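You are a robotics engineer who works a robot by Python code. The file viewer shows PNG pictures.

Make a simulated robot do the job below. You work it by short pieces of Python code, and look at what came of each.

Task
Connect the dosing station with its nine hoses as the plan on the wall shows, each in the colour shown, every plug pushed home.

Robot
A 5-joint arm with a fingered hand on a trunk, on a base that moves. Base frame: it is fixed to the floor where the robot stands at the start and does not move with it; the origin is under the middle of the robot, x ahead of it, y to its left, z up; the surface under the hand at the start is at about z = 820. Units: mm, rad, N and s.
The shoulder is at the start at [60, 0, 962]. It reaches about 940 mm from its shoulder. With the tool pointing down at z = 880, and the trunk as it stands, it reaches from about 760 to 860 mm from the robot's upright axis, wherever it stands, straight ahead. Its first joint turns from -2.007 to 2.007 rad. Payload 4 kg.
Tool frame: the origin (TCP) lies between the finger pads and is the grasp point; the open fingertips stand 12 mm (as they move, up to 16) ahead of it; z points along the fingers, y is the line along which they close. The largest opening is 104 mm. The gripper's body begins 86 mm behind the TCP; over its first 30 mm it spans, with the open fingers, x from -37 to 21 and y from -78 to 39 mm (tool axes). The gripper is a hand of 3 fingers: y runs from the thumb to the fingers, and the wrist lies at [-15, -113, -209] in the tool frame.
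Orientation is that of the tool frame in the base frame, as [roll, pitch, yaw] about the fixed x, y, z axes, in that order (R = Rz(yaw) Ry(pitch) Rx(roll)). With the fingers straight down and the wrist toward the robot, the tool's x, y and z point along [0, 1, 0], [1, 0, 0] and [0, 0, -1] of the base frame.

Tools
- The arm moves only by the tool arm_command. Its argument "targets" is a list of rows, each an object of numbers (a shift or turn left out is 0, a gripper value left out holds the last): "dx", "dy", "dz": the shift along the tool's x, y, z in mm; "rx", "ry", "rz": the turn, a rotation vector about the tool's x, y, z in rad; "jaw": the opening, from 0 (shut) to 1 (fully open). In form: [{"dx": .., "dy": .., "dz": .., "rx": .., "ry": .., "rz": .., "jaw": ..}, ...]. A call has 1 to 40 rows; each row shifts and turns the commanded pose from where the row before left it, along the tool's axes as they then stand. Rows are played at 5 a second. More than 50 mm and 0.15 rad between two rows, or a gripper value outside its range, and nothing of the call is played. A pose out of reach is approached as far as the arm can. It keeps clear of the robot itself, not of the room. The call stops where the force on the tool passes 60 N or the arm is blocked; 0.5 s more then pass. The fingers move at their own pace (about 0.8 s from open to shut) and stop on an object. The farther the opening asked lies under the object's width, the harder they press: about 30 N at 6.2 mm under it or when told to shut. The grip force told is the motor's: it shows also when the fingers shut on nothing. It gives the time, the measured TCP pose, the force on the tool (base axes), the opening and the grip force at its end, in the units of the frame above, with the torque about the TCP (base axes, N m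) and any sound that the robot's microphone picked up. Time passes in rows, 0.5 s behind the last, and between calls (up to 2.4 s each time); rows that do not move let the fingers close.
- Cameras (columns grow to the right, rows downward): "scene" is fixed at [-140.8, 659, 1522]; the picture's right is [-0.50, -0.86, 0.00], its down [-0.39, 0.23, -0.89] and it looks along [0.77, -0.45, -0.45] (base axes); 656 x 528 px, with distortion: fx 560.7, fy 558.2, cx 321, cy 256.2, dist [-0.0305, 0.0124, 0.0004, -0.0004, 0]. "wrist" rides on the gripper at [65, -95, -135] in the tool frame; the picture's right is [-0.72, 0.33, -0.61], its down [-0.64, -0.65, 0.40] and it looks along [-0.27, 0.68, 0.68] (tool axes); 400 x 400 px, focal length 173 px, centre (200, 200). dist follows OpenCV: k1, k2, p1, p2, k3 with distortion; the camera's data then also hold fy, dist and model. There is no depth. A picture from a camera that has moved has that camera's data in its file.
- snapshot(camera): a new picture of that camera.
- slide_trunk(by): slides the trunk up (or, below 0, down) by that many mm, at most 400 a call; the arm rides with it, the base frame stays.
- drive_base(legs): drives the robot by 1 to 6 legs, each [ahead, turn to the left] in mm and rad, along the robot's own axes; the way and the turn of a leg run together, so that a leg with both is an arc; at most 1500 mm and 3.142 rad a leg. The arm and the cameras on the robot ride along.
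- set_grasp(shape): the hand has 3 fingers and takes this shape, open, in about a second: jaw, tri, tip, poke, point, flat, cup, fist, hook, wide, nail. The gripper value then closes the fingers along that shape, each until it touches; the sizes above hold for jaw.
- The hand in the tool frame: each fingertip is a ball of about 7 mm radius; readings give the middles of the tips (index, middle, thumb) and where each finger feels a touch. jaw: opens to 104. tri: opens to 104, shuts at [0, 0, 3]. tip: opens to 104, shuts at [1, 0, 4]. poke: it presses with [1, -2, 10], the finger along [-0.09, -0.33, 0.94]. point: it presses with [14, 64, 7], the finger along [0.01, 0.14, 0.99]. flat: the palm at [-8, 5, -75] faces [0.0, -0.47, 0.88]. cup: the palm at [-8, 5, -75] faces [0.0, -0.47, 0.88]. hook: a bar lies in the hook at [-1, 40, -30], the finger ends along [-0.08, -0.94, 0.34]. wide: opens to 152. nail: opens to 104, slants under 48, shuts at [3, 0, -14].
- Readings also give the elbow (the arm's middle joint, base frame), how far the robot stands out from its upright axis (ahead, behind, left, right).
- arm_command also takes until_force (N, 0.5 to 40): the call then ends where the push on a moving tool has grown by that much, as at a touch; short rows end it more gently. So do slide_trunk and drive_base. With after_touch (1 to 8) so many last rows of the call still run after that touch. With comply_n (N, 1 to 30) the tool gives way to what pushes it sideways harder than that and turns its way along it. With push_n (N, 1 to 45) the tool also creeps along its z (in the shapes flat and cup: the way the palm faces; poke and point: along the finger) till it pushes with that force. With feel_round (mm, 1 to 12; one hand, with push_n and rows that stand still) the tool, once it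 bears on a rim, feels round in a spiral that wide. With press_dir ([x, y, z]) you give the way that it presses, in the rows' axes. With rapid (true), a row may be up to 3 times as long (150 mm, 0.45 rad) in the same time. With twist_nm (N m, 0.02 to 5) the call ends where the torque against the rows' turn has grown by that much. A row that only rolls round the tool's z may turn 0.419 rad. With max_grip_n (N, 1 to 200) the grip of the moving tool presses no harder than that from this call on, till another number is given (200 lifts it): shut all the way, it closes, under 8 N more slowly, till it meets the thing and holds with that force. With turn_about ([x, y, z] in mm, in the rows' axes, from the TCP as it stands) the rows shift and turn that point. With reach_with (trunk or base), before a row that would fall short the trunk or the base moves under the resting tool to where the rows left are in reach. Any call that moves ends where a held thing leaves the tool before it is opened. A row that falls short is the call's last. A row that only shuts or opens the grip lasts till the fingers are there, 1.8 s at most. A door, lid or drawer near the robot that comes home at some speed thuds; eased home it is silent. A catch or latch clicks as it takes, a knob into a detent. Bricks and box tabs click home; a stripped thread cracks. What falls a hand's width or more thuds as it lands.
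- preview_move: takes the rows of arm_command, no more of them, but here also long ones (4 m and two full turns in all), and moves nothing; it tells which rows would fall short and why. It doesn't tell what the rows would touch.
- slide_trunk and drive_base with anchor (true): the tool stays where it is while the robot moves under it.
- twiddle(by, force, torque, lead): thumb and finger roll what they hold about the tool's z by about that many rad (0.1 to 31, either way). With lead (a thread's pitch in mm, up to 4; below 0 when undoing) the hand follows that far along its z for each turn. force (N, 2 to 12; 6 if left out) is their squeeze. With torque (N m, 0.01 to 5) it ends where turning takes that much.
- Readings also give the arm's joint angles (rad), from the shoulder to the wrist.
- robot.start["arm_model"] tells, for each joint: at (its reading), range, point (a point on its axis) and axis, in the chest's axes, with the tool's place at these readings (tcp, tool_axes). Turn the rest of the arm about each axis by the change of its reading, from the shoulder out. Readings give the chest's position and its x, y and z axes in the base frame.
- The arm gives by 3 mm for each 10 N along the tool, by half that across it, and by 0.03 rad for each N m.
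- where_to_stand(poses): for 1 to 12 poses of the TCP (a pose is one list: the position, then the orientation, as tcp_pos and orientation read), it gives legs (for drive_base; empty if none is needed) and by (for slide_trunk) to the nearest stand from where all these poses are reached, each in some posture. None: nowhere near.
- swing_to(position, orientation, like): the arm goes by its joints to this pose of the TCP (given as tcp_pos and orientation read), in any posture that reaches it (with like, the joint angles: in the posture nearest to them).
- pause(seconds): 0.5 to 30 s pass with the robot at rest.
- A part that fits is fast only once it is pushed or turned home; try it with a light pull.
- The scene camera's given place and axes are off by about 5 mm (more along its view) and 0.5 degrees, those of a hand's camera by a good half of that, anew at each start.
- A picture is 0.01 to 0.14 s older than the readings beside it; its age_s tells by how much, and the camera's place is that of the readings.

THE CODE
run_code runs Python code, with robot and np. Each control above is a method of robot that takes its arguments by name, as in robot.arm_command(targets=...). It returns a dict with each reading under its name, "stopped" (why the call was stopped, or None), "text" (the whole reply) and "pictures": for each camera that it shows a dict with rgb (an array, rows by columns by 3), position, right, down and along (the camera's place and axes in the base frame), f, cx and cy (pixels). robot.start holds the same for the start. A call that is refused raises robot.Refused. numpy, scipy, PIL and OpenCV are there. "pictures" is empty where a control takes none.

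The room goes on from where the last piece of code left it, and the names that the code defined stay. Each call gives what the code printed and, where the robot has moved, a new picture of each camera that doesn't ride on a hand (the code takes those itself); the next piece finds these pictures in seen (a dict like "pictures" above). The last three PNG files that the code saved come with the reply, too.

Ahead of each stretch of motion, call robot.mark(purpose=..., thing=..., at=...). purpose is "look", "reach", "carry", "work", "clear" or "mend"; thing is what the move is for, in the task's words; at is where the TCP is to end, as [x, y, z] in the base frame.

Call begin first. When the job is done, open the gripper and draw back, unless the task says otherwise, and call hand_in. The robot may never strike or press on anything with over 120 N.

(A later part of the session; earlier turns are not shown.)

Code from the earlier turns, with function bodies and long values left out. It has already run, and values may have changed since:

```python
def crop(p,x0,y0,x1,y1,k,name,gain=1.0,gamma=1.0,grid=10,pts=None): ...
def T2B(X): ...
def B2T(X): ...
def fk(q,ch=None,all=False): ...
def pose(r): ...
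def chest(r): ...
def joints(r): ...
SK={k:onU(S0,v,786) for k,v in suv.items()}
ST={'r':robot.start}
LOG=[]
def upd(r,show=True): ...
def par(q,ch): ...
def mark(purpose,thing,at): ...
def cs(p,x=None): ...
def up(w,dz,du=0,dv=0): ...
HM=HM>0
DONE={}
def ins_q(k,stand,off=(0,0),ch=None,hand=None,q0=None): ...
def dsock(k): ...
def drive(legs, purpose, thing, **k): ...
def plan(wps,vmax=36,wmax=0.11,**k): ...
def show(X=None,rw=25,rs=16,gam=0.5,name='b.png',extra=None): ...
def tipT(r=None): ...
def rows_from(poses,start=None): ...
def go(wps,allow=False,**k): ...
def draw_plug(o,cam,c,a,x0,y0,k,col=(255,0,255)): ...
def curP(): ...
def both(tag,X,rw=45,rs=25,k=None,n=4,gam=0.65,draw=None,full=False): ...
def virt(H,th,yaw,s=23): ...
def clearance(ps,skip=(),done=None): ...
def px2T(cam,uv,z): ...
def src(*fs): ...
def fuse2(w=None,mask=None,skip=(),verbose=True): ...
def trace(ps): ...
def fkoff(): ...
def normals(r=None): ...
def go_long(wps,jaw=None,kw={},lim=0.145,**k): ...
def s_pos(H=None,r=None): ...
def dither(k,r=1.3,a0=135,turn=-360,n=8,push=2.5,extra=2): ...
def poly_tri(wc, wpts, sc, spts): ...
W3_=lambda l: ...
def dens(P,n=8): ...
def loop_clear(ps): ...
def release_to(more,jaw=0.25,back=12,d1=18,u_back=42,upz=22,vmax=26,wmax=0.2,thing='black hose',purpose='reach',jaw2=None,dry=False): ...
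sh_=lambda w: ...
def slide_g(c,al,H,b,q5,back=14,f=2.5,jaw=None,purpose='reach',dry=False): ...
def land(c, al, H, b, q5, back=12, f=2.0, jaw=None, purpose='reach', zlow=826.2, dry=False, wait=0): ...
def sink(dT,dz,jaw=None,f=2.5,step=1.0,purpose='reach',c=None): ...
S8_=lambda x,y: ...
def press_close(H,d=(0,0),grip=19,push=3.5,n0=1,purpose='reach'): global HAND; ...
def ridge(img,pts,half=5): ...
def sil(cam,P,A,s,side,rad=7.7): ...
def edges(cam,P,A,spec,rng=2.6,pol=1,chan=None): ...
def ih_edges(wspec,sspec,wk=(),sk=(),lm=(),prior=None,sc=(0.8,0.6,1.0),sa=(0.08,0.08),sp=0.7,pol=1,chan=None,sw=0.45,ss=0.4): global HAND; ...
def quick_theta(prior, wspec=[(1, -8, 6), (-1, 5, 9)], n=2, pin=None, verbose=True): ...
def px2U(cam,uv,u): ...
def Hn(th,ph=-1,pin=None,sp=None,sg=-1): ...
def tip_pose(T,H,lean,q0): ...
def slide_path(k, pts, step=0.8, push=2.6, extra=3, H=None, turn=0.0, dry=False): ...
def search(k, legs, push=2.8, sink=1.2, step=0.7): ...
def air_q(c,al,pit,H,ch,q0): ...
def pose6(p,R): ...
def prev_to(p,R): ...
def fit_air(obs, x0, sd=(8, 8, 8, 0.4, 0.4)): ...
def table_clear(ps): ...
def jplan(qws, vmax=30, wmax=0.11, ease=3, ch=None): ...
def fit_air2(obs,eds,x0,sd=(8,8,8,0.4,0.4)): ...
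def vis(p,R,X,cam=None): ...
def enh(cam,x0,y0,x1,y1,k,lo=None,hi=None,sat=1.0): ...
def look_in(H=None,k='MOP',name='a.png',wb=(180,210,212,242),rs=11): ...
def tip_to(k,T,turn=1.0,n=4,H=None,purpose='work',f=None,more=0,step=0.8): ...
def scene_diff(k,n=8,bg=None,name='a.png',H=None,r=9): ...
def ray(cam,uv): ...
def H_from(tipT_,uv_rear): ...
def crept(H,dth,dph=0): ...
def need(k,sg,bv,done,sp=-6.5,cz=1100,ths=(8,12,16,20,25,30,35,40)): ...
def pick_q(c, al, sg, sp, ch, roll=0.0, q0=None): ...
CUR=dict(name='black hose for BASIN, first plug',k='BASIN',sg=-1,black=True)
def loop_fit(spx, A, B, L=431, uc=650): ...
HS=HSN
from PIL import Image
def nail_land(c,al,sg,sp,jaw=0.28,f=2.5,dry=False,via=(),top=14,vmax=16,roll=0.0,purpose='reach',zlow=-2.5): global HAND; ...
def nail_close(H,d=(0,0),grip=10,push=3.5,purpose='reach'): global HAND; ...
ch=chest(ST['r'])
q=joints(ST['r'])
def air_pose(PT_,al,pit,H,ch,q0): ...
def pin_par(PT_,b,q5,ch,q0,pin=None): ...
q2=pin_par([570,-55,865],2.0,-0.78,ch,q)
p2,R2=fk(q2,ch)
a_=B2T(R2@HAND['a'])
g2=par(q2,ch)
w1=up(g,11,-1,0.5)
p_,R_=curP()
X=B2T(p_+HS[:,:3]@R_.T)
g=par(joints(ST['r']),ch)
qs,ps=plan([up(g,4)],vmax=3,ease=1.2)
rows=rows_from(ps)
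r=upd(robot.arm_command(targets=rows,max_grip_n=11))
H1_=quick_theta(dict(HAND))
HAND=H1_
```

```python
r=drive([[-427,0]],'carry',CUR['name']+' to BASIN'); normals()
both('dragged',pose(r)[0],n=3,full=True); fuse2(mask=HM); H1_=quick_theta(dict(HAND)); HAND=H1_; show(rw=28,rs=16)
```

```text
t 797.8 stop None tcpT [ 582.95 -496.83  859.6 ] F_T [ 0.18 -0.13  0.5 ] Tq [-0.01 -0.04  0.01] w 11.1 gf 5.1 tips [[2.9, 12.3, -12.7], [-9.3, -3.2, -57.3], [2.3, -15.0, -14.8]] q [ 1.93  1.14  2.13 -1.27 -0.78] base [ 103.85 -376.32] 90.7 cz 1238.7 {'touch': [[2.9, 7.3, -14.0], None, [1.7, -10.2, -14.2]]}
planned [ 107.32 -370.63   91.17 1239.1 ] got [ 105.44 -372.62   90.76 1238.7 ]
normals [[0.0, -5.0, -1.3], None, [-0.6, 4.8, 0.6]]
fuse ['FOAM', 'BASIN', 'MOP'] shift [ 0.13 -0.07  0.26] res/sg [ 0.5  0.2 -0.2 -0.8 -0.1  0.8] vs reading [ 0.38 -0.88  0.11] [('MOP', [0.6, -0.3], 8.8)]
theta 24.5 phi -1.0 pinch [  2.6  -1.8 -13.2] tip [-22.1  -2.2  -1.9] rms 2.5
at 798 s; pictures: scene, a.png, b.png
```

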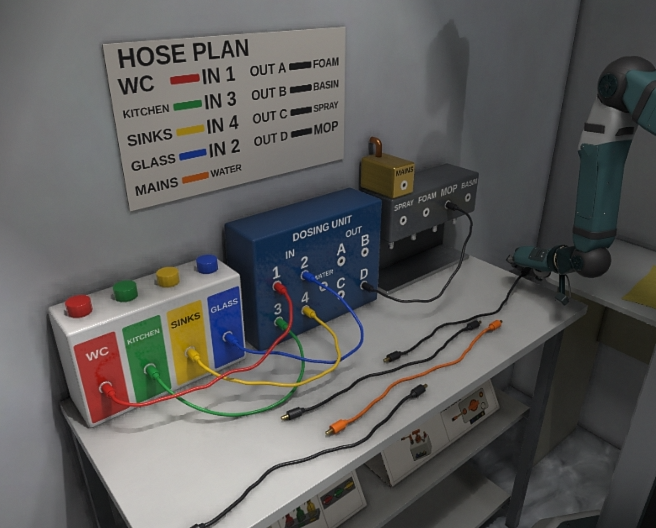

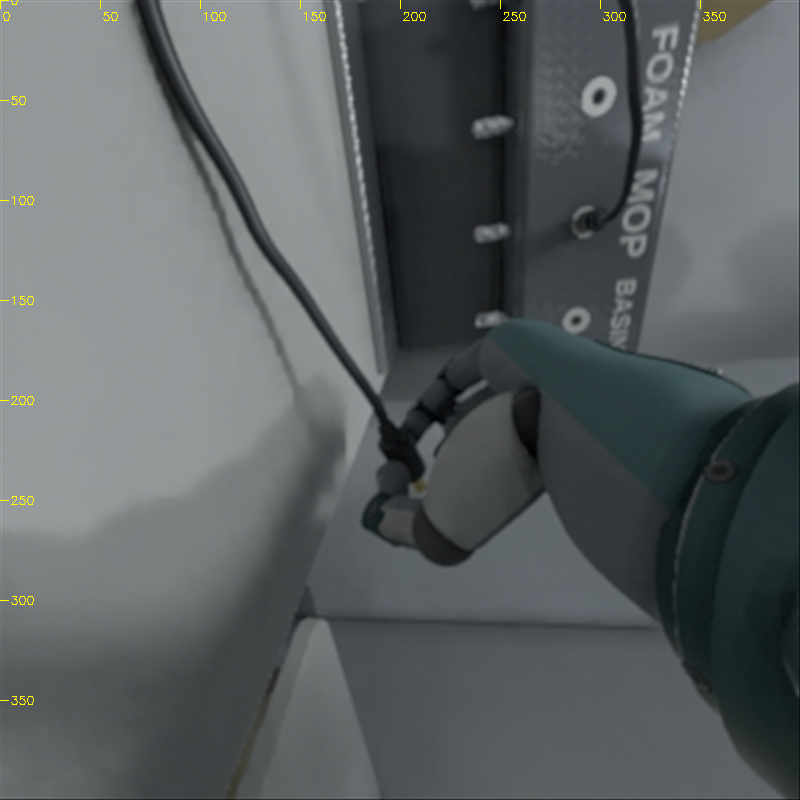

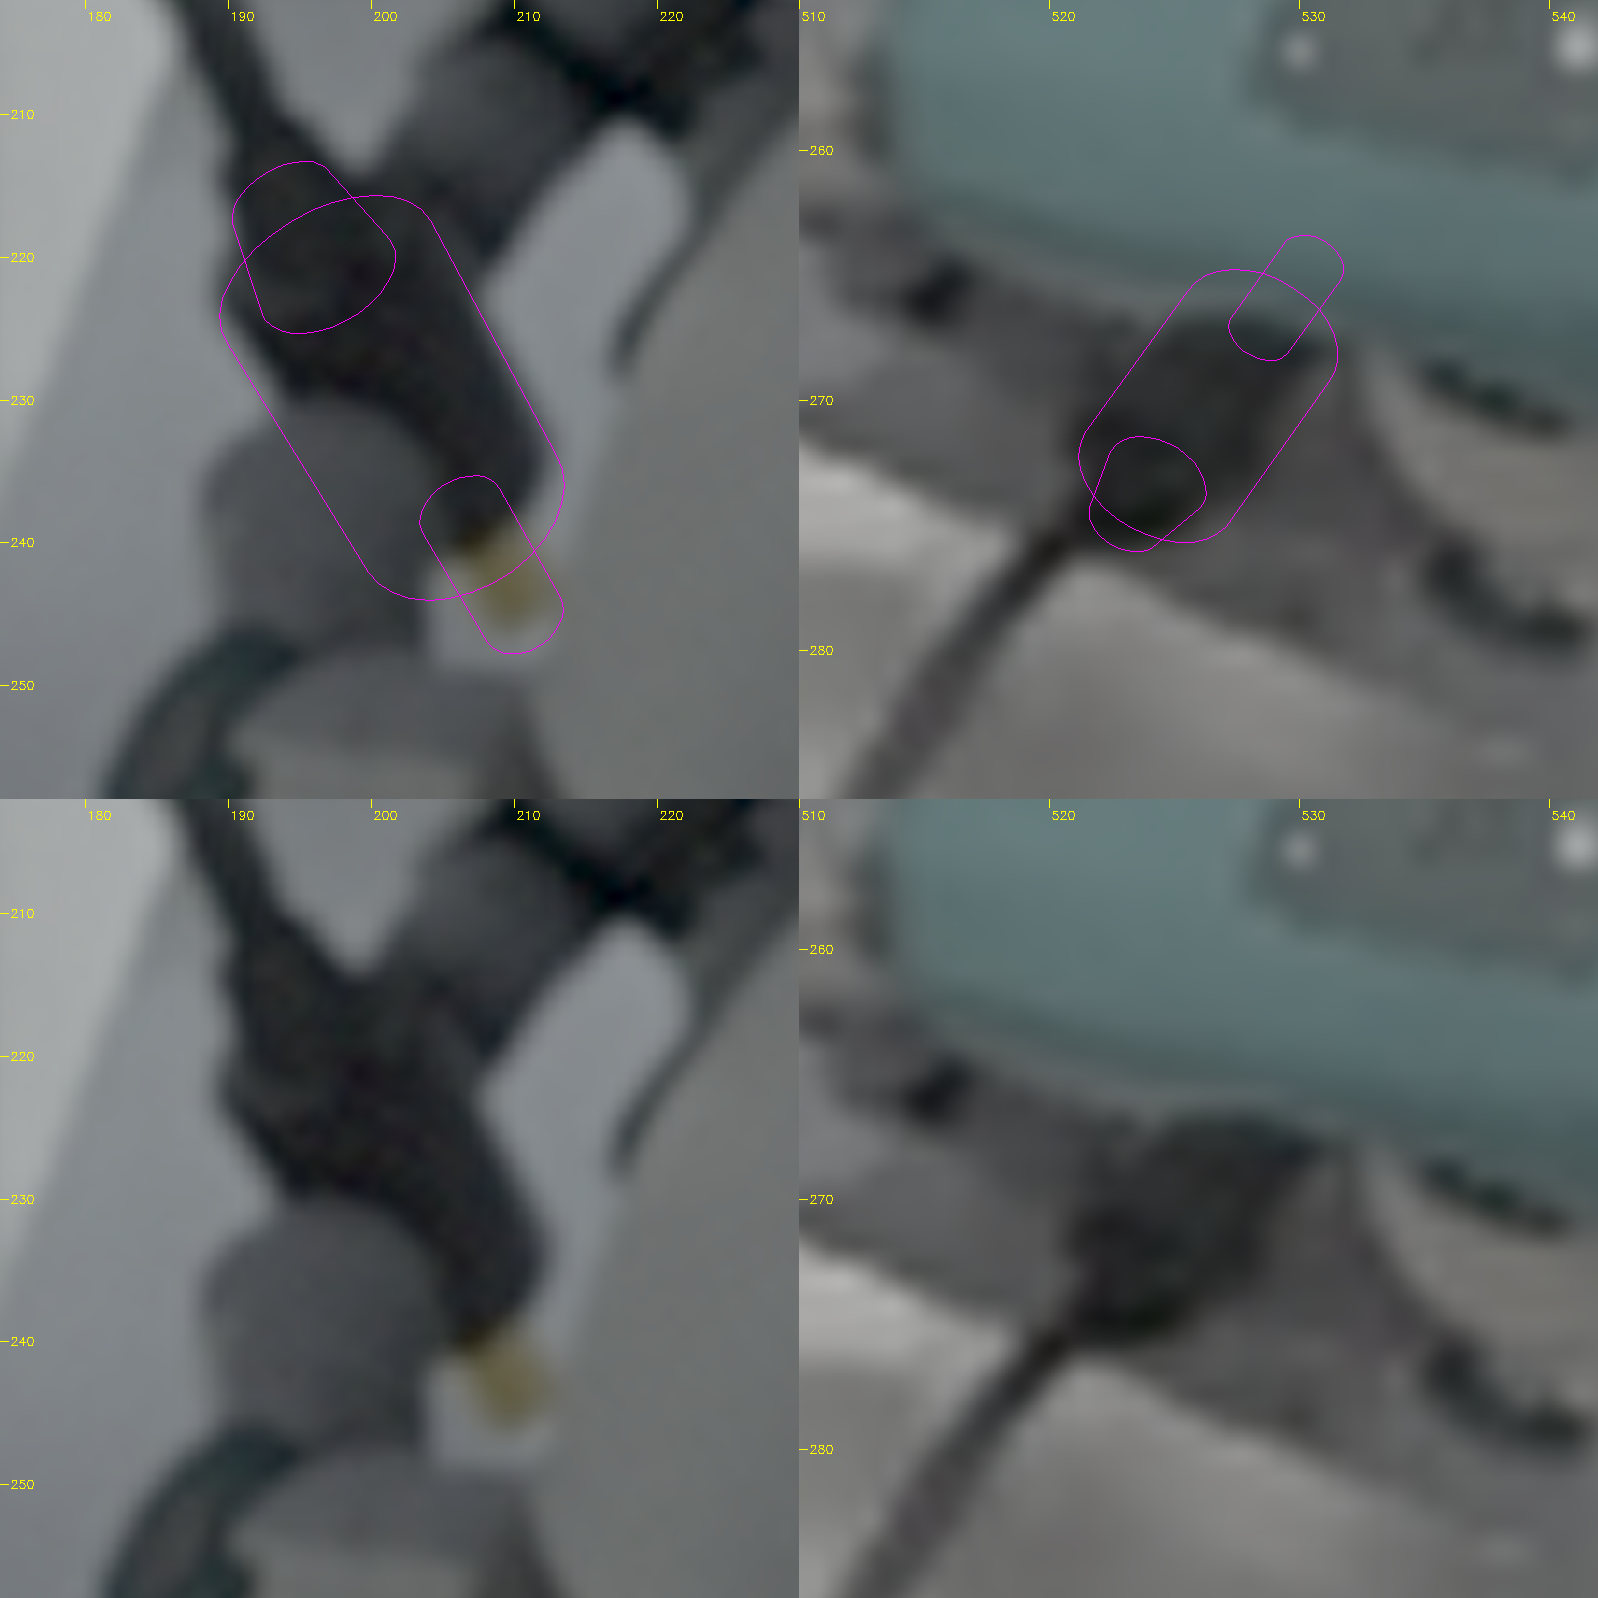

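```python
t0_=robot.snapshot(camera='wrist'); print(t0_.get('t'),list(t0_.keys()))
both('dragged',pose(r)[0],n=6); fuse2(mask=HM); print(robot.snapshot(camera='wrist').get('t'))
look_in(wb=(186,208,222,250+0),k='BASIN') if False else None
o=enh(ST['W'],184,206,224,252,20,lo=10,hi=150); Image.fromarray(o).save('a.png')
HAND=Hn(22,ph=-3,sp=-2.8); H2_=ih_edges([(1,-2,9),(-1,-9,-5)],[],wk=[(19.5,np.array([209.5,242.8]),0.5)],prior=HAND,sc=(2.0,0.3,0.7),sa=(0.04,0.2))
need('BASIN',-1,-373,DONE,sp=-2.8,cz=1239)
```

```text
None ['stopped', 'text', 'taken', 'pictures']
fuse ['FOAM', 'BASIN', 'MOP'] shift [ 0.12 -0.08  0.26] res/sg [ 0.5  0.1 -0.2 -0.8 -0.1  0.9] vs reading [ 0.37 -0.89  0.11] [('MOP', [0.7, -0.3], 8.4)]
None
c [ -0.56  -1.9  -12.7 ] yaw -4.1 theta 22.1 tip [-21.8   -3.56  -4.03] +- [0.99 1.51] shift [0.  0.  0.  0.1 0. ] res [-0.3 -0.5  0.9 -0.5  0.   0.   0.   0.   0.3  0.  -0.1 -0.1  0.1  0.   0.1  0.1  0.3  0.1  0.1  0.1 -0.6]
true tip-socket [-185.45  -36.15 -134.91]
BASIN -1 base -373 
   8: disp (-2.7, 7) | disp -8.2
   12: disp (0.5, 3) | disp -5.0
   16: disp (2.3, 3) | disp -3.2
   20: disp (4.2, 3) | disp -1.3
   25: plug MOP (5.8, 7) | disp 1.1
   30: plug MOP (5.5, 7) | plug MOP 3.4
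   35: plug MOP (5.2, 7) | plug MOP 3.2
   40: plug MOP (3.4, 7) | plug MOP 3.5
at 798 s; pictures: a.png, b.png
```

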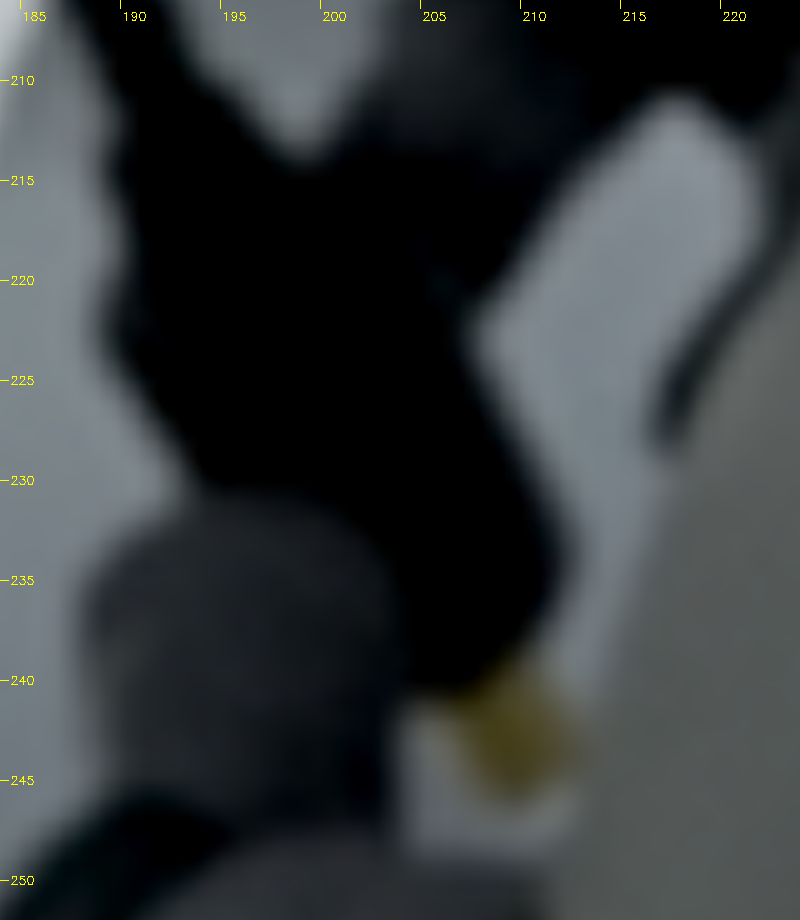

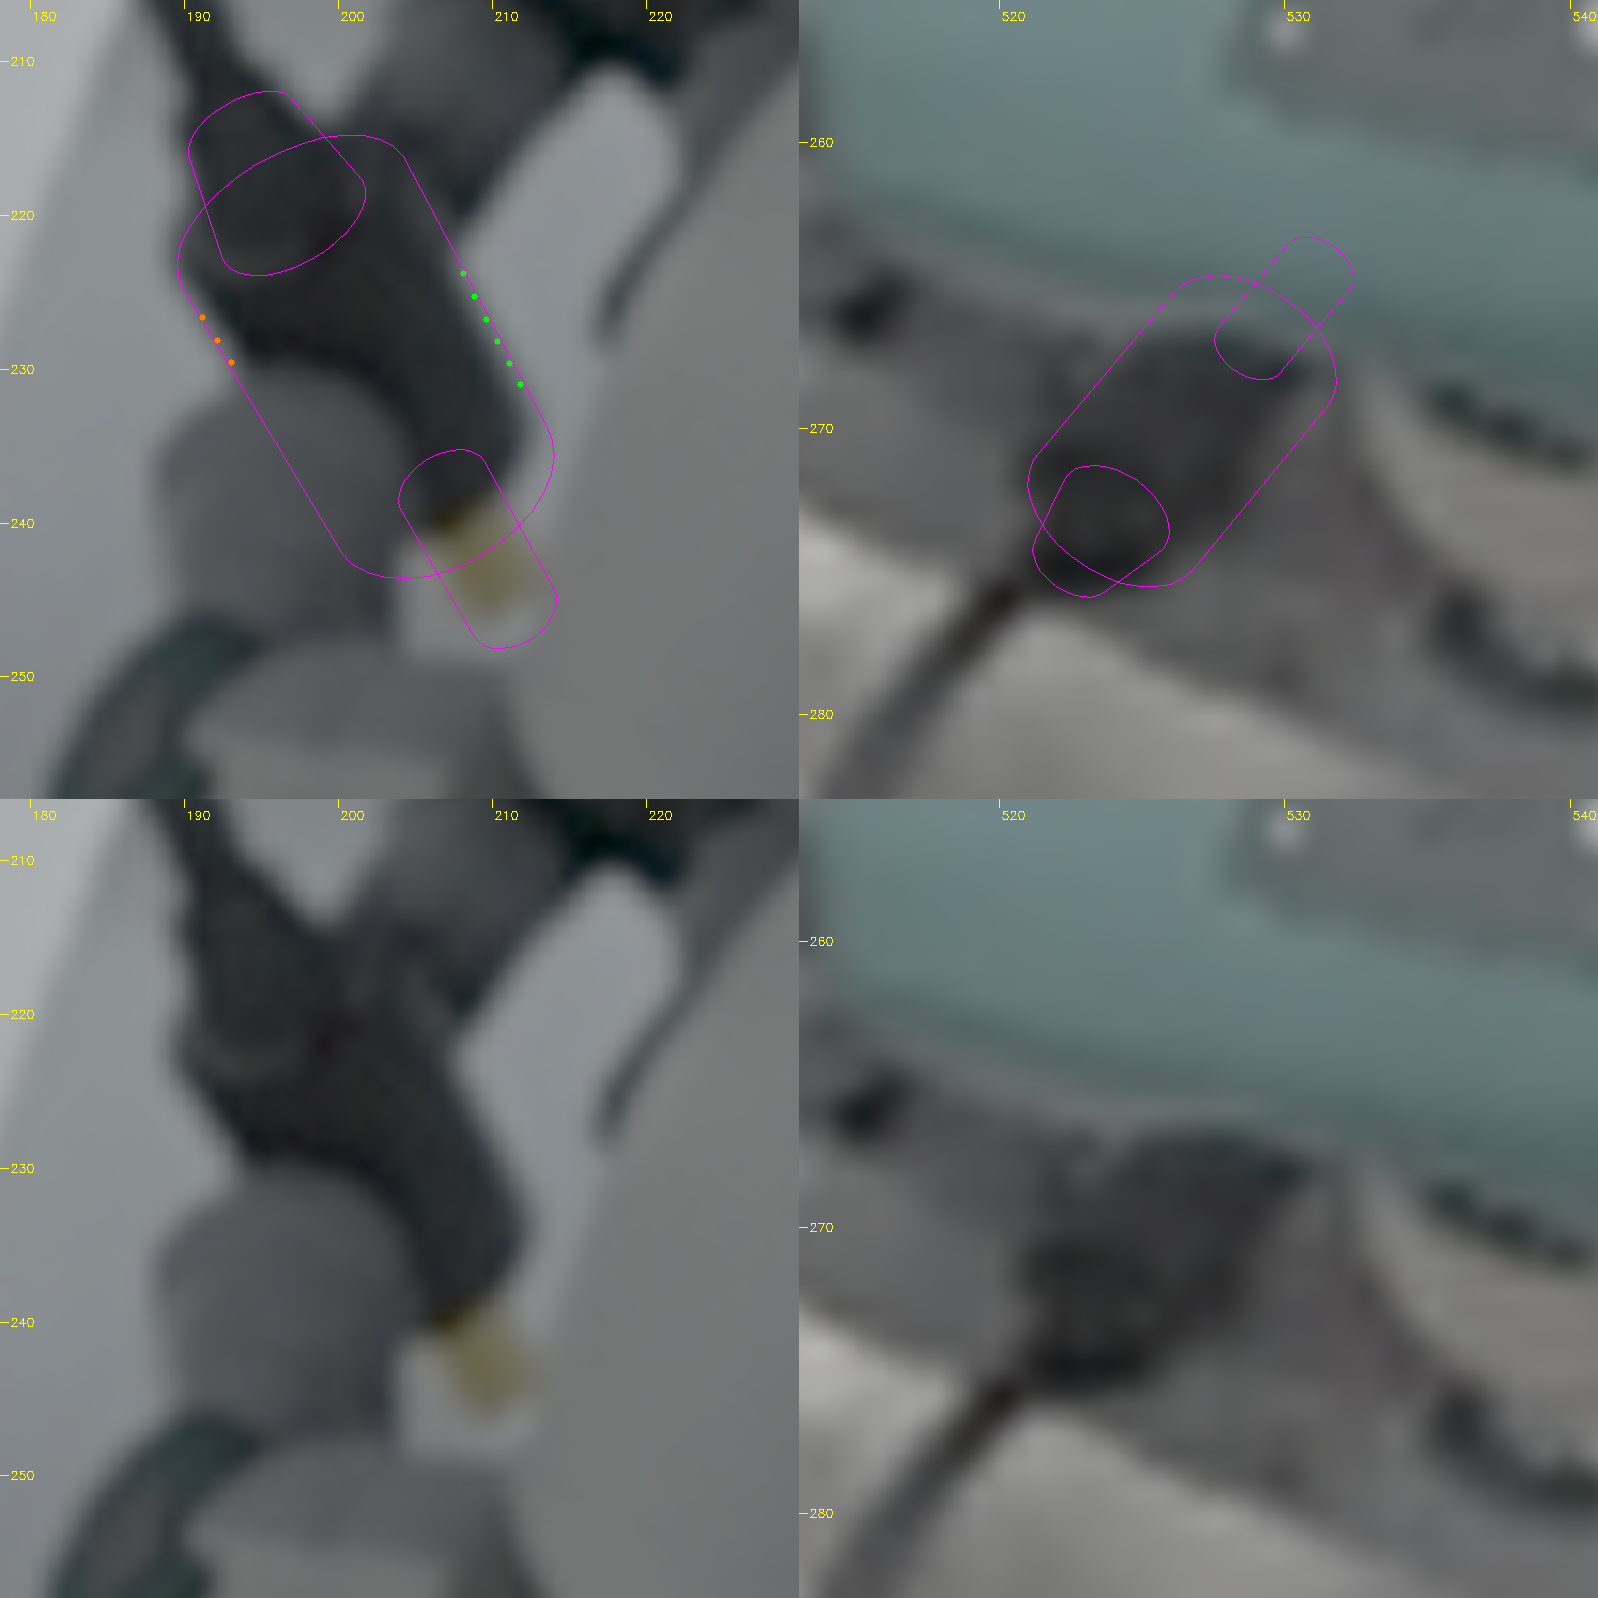

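```python
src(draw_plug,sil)
HAND=Hn(25,ph=0,sp=-2.8); H2_=ih_edges([(1,-2,7),(-1,-9,-5)],[],wk=[(23,np.array([209.6,244.2]),0.3)],prior=HAND,sc=(2.0,0.3,0.7),sa=(0.06,0.2))
```

```text
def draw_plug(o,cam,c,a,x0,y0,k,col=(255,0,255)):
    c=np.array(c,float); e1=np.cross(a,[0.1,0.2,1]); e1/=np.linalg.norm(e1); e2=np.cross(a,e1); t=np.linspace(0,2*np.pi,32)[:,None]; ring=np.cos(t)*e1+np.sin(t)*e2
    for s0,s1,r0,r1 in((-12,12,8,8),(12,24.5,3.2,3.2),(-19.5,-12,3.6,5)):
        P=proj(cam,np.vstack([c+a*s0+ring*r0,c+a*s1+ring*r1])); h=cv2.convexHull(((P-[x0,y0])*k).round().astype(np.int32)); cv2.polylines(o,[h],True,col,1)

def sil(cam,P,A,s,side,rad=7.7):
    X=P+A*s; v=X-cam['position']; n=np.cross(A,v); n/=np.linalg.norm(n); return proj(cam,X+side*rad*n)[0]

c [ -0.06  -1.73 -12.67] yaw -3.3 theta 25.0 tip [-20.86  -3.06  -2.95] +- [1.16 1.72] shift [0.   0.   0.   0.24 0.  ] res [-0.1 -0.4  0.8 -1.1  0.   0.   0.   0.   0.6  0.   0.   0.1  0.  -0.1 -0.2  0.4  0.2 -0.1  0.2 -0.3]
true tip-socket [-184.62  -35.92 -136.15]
at 798 s; pictures: b.png
```

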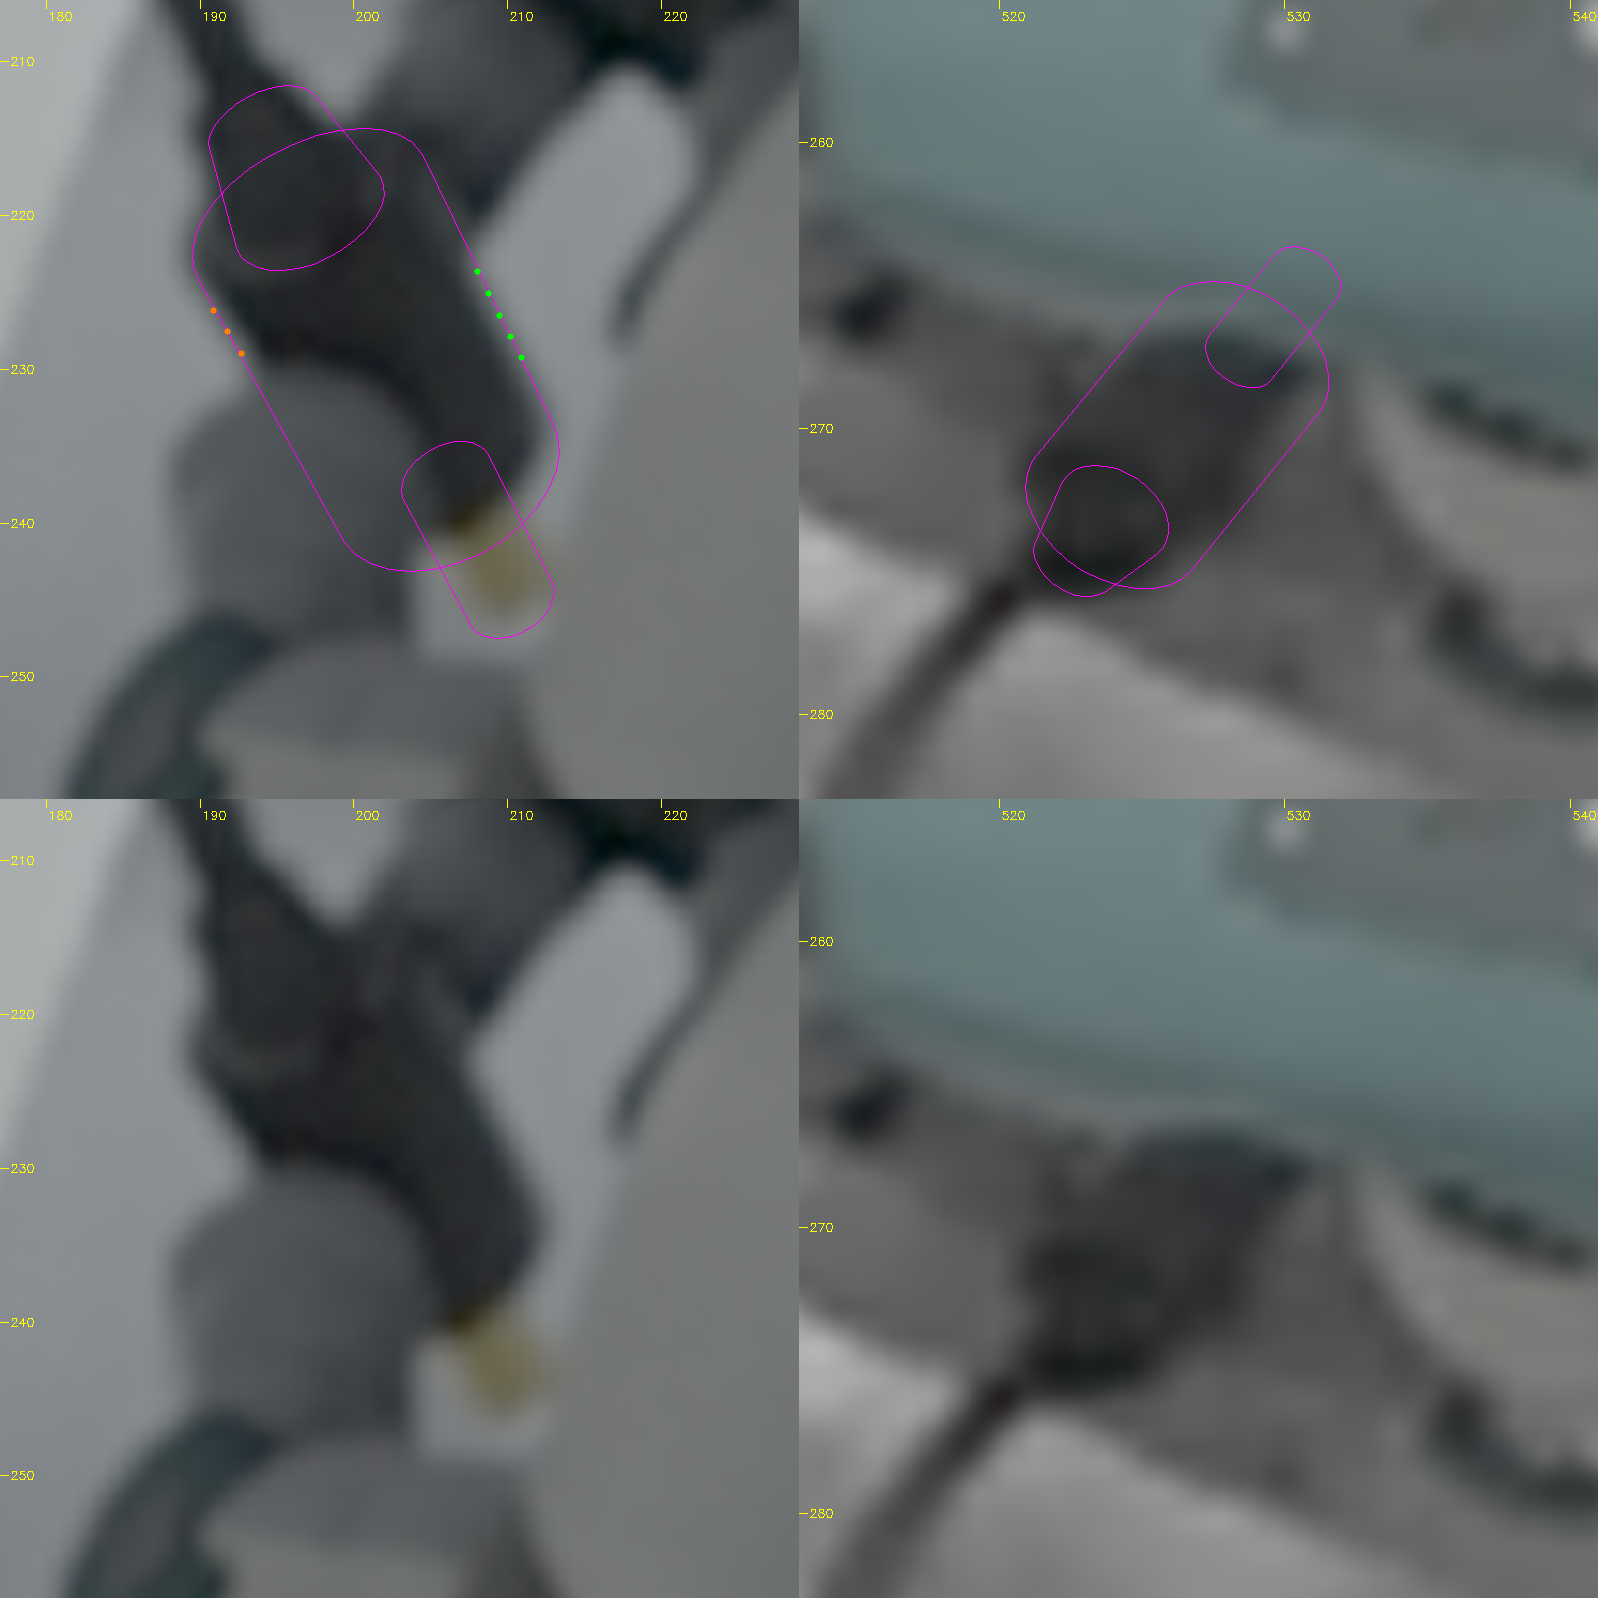

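```python
a_=Hn(23.5,ph=-3)['a']; HAND=dict(c=np.array([-0.2,-1.8,-12.7]),a=a_,sp=-3.1)
ch=chest(ST['r']); q=joints(ST['r']); print(par(q,ch)[3:],px2T(cs(ST['S']),[(392.5,356)],828.4))
qi_=ins_q('BASIN',14,hand=virt(HAND,19,-3)); print(qi_.round(2),par(qi_,ch)[3:],B2T(fk(qi_,ch)[1].T).round(2))
w1=par(pin_par([578,-486,915],2.0,-1.25,ch,q),ch); w2=par(pin_par([588,-486,1058],2.05,-1.5,ch,q),ch); w3=par(pin_par([670,-480,1035],2.45,-1.5,ch,q),ch)
qs,ps=plan([w1,w2,w3,par(qi_,ch)],vmax=32,blend=40,ease=2.5); print(len(qs),table_clear(ps),loop_clear(ps),clearance(ps),np.array(qs).max(0).round(2),np.array(qs).min(0).round(2)); trace(ps)
```

```text
[ 2.   -0.78] [[579.98 -25.15 828.4 ]]
[ 1.79  0.9   1.35  0.66 -2.02] [ 2.91 -2.02] [[-0.95 -0.25 -0.21]
 [-0.05  0.74 -0.67]
 [ 0.32 -0.62 -0.72]]
20 (34.8, 9, 0) {'D-MOP': (15.5, 7, 19)} {'plug MOP': (13.4, 7)} [ 1.92  1.13  2.35  0.66 -0.8 ] [ 1.79  0.54  1.35 -1.27 -2.02]
[[583, -499, 862, -81, 18], [584, -498, 869, -78, 21], [585, -498, 881, -74, 26], [585, -498, 894, -69, 30], [587, -497, 911, -64, 34], [589, -497, 939, -58, 37], [591, -497, 970, -54, 39], [593, -497, 1002, -51, 40], [599, -496, 1032, -46, 40], [619, -495, 1044, -41, 36], [640, -493, 1039, -39, 30], [660, -491, 1032, -36, 25], [675, -489, 1026, -31, 20], [687, -488, 1021, -27, 16], [697, -487, 1017, -22, 12], [706, -485, 1013, -17, 9], [714, -484, 1009, -12, 5], [722, -483, 1005, -8, 0], [727, -482, 1002, -5, -2], [729, -482, 1001, -3, -3]]
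at 798 s; pictures: none, as the robot has not moved
```

```python
qi_=ins_q('BASIN',14,hand=virt(HAND,21.5,-3)); o_=fkoff(); gi_=par(qi_,ch)
mark('carry',CUR['name']+' to BASIN',gi_[:3]); r=go_long([w1,w2,w3,gi_],vmax=32,wmax=0.11,blend=40,ease=2.5,kw=dict(max_grip_n=16)); normals()
both('pre BASIN',T2B(SK['BASIN']),n=4,full=True); fuse2(mask=HM); p,R=curP(); show(p+R@(HAND['c']+8*HAND['a']),rw=28,rs=16,gam=0.55,extra=dsock('BASIN'))
```

```text
20 {'plug MOP': (12.0, 7)}
t 802.2 stop None tcpT [ 728.3  -483.51  999.7 ] F_T [-0.46  0.27 -0.5 ] Tq [-0.   -0.01 -0.03] w 9.5 gf 7.5 tips [[2.9, 12.3, -12.7], [-9.2, -3.1, -58.7], [3.4, -14.0, -15.7]] q [ 1.79  0.88  1.4   0.6  -2.06] base [ 103.88 -376.12] 90.7 cz 1239.5 {'touch': [[2.7, 8.2, -12.7], None, [3.3, -9.2, -14.1]], "joints allow a turn about the tool's z of": [0.0, 0.0]}
  err [-0.81 -0.71 -1.25]
normals [[-0.2, -4.1, 0.0], None, [-0.1, 4.8, 1.6]]
fuse ['B', 'C', 'SPRAY', 'D'] shift [0.49 0.09 0.21] res/sg [ 0.5  0.1  0.2  0.8 -0.4 -0.5  0.5  0.5] vs reading [0.4  0.23 0.32] [('4', [6.8, -3.6], 6.4), ('D', [4.1, -3.9], 7.0)]
at 803 s; pictures: scene, a.png, b.png
```

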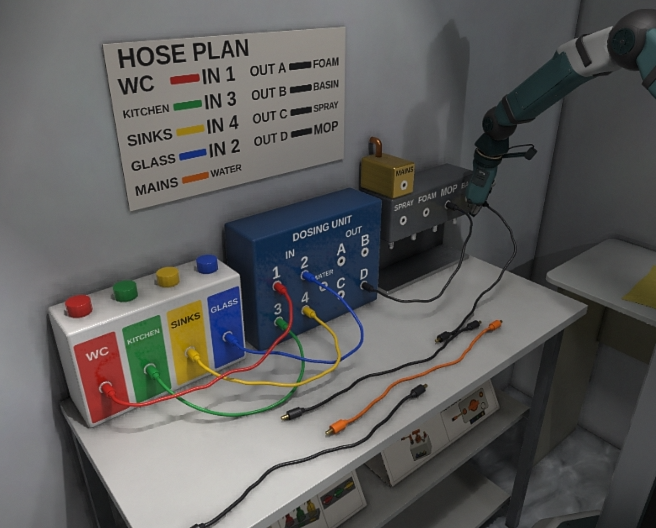

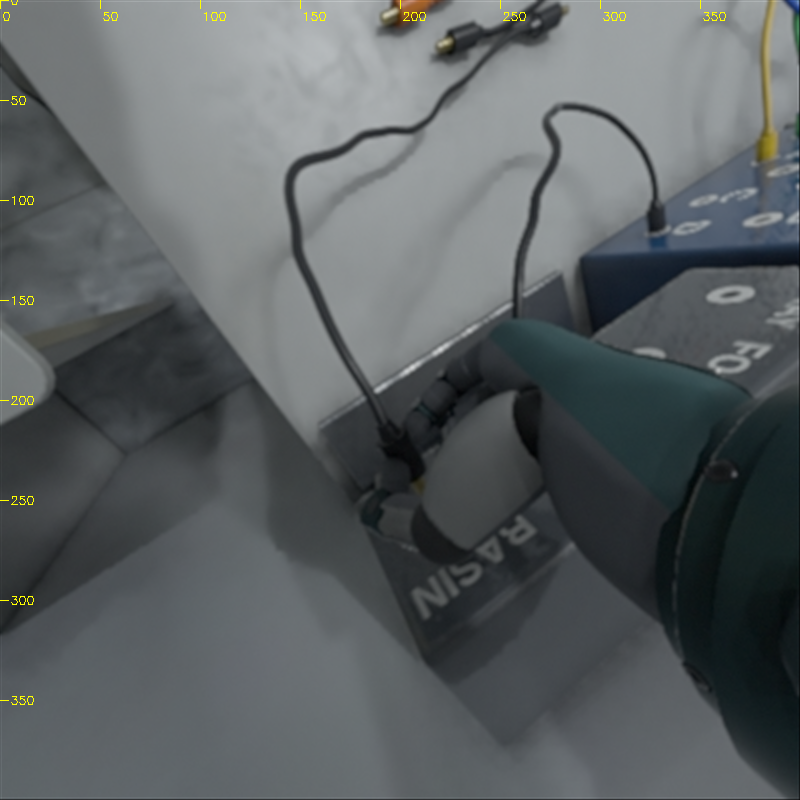

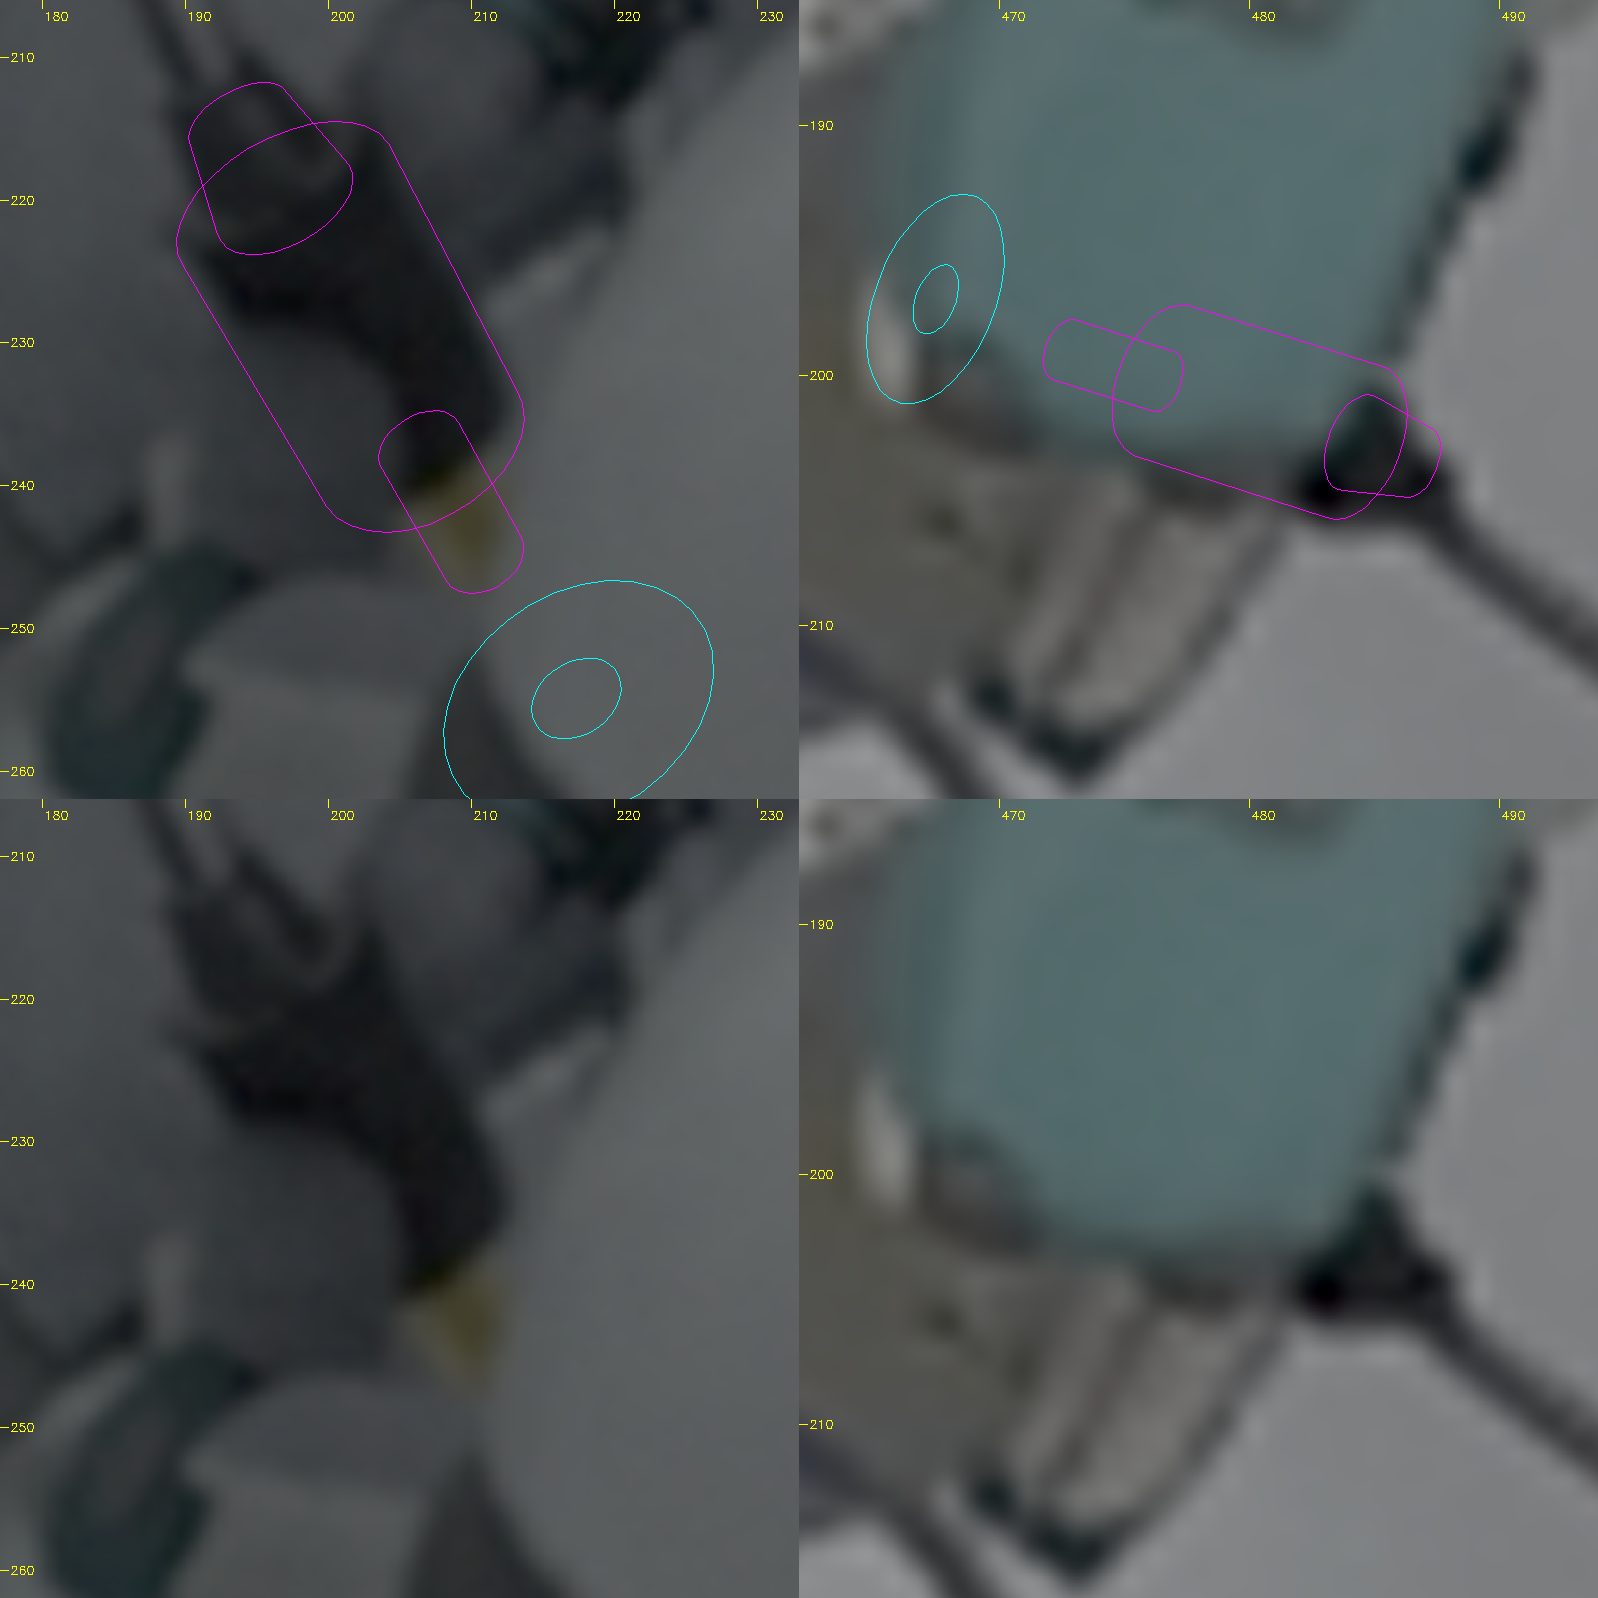

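```python
both('pre BASIN',T2B(SK['BASIN']),n=10); fuse2(mask=HM)
im=ST['W']['rgb']; yel=(im[...,0]+im[...,1])/2-im[...,2]
o1=enh(ST['W'],184,206,224,252,20,lo=10,hi=90); o2=crop(dict(rgb=np.repeat(((yel+8)*7)[...,None],3,2)),184,206,224,252,20,None,grid=5); Image.fromarray(np.hstack([o1,o2])).save('a.png')
sub=np.clip(yel[234:252,202:217]-3,0,None); yy,xx=np.mgrid[234:252,202:217]; print('pin centroid',(sub*xx).sum()/sub.sum(),(sub*yy).sum()/sub.sum())
Hp_=dict(HAND); H2_=ih_edges([(1,3,9),(-1,-9,-6)],[],wk=[(23,np.array([210.0,244.5]),0.35)],prior=Hp_,sc=(1.0,0.3,0.7),sa=(0.035,0.1),sp=0.01)
print(tipT())
```

```text
fuse ['B', 'SPRAY'] shift [ 0.62 -0.1   0.26] res/sg [ 0.9  0.7 -0.5 -0.2] vs reading [0.55 0.02 0.42] [('4', [5.7, -3.0], 6.7), ('D', [5.4, -5.0], 7.2)]
pin centroid 211.23392119259015 241.10580432884578
c [ -0.51  -1.8  -12.87] yaw -3.4 theta 24.6 tip [-21.37  -3.17  -3.3 ] +- [0.63 1.02] shift [0.   0.   0.   1.16 0.  ] res [-0.3  0.  -0.2 -0.2  0.2  0.   0.   0.   2.9  0.   0.6  0.1 -1.  -1.7  0.4 -0.2  0.5 -0.3]
true tip-socket [-17.05  -0.82  -0.88]
(array([ 750.7 , -477.92, 1009.48]), array([-2.74, -2.06]))
at 807 s; pictures: a.png, b.png
```

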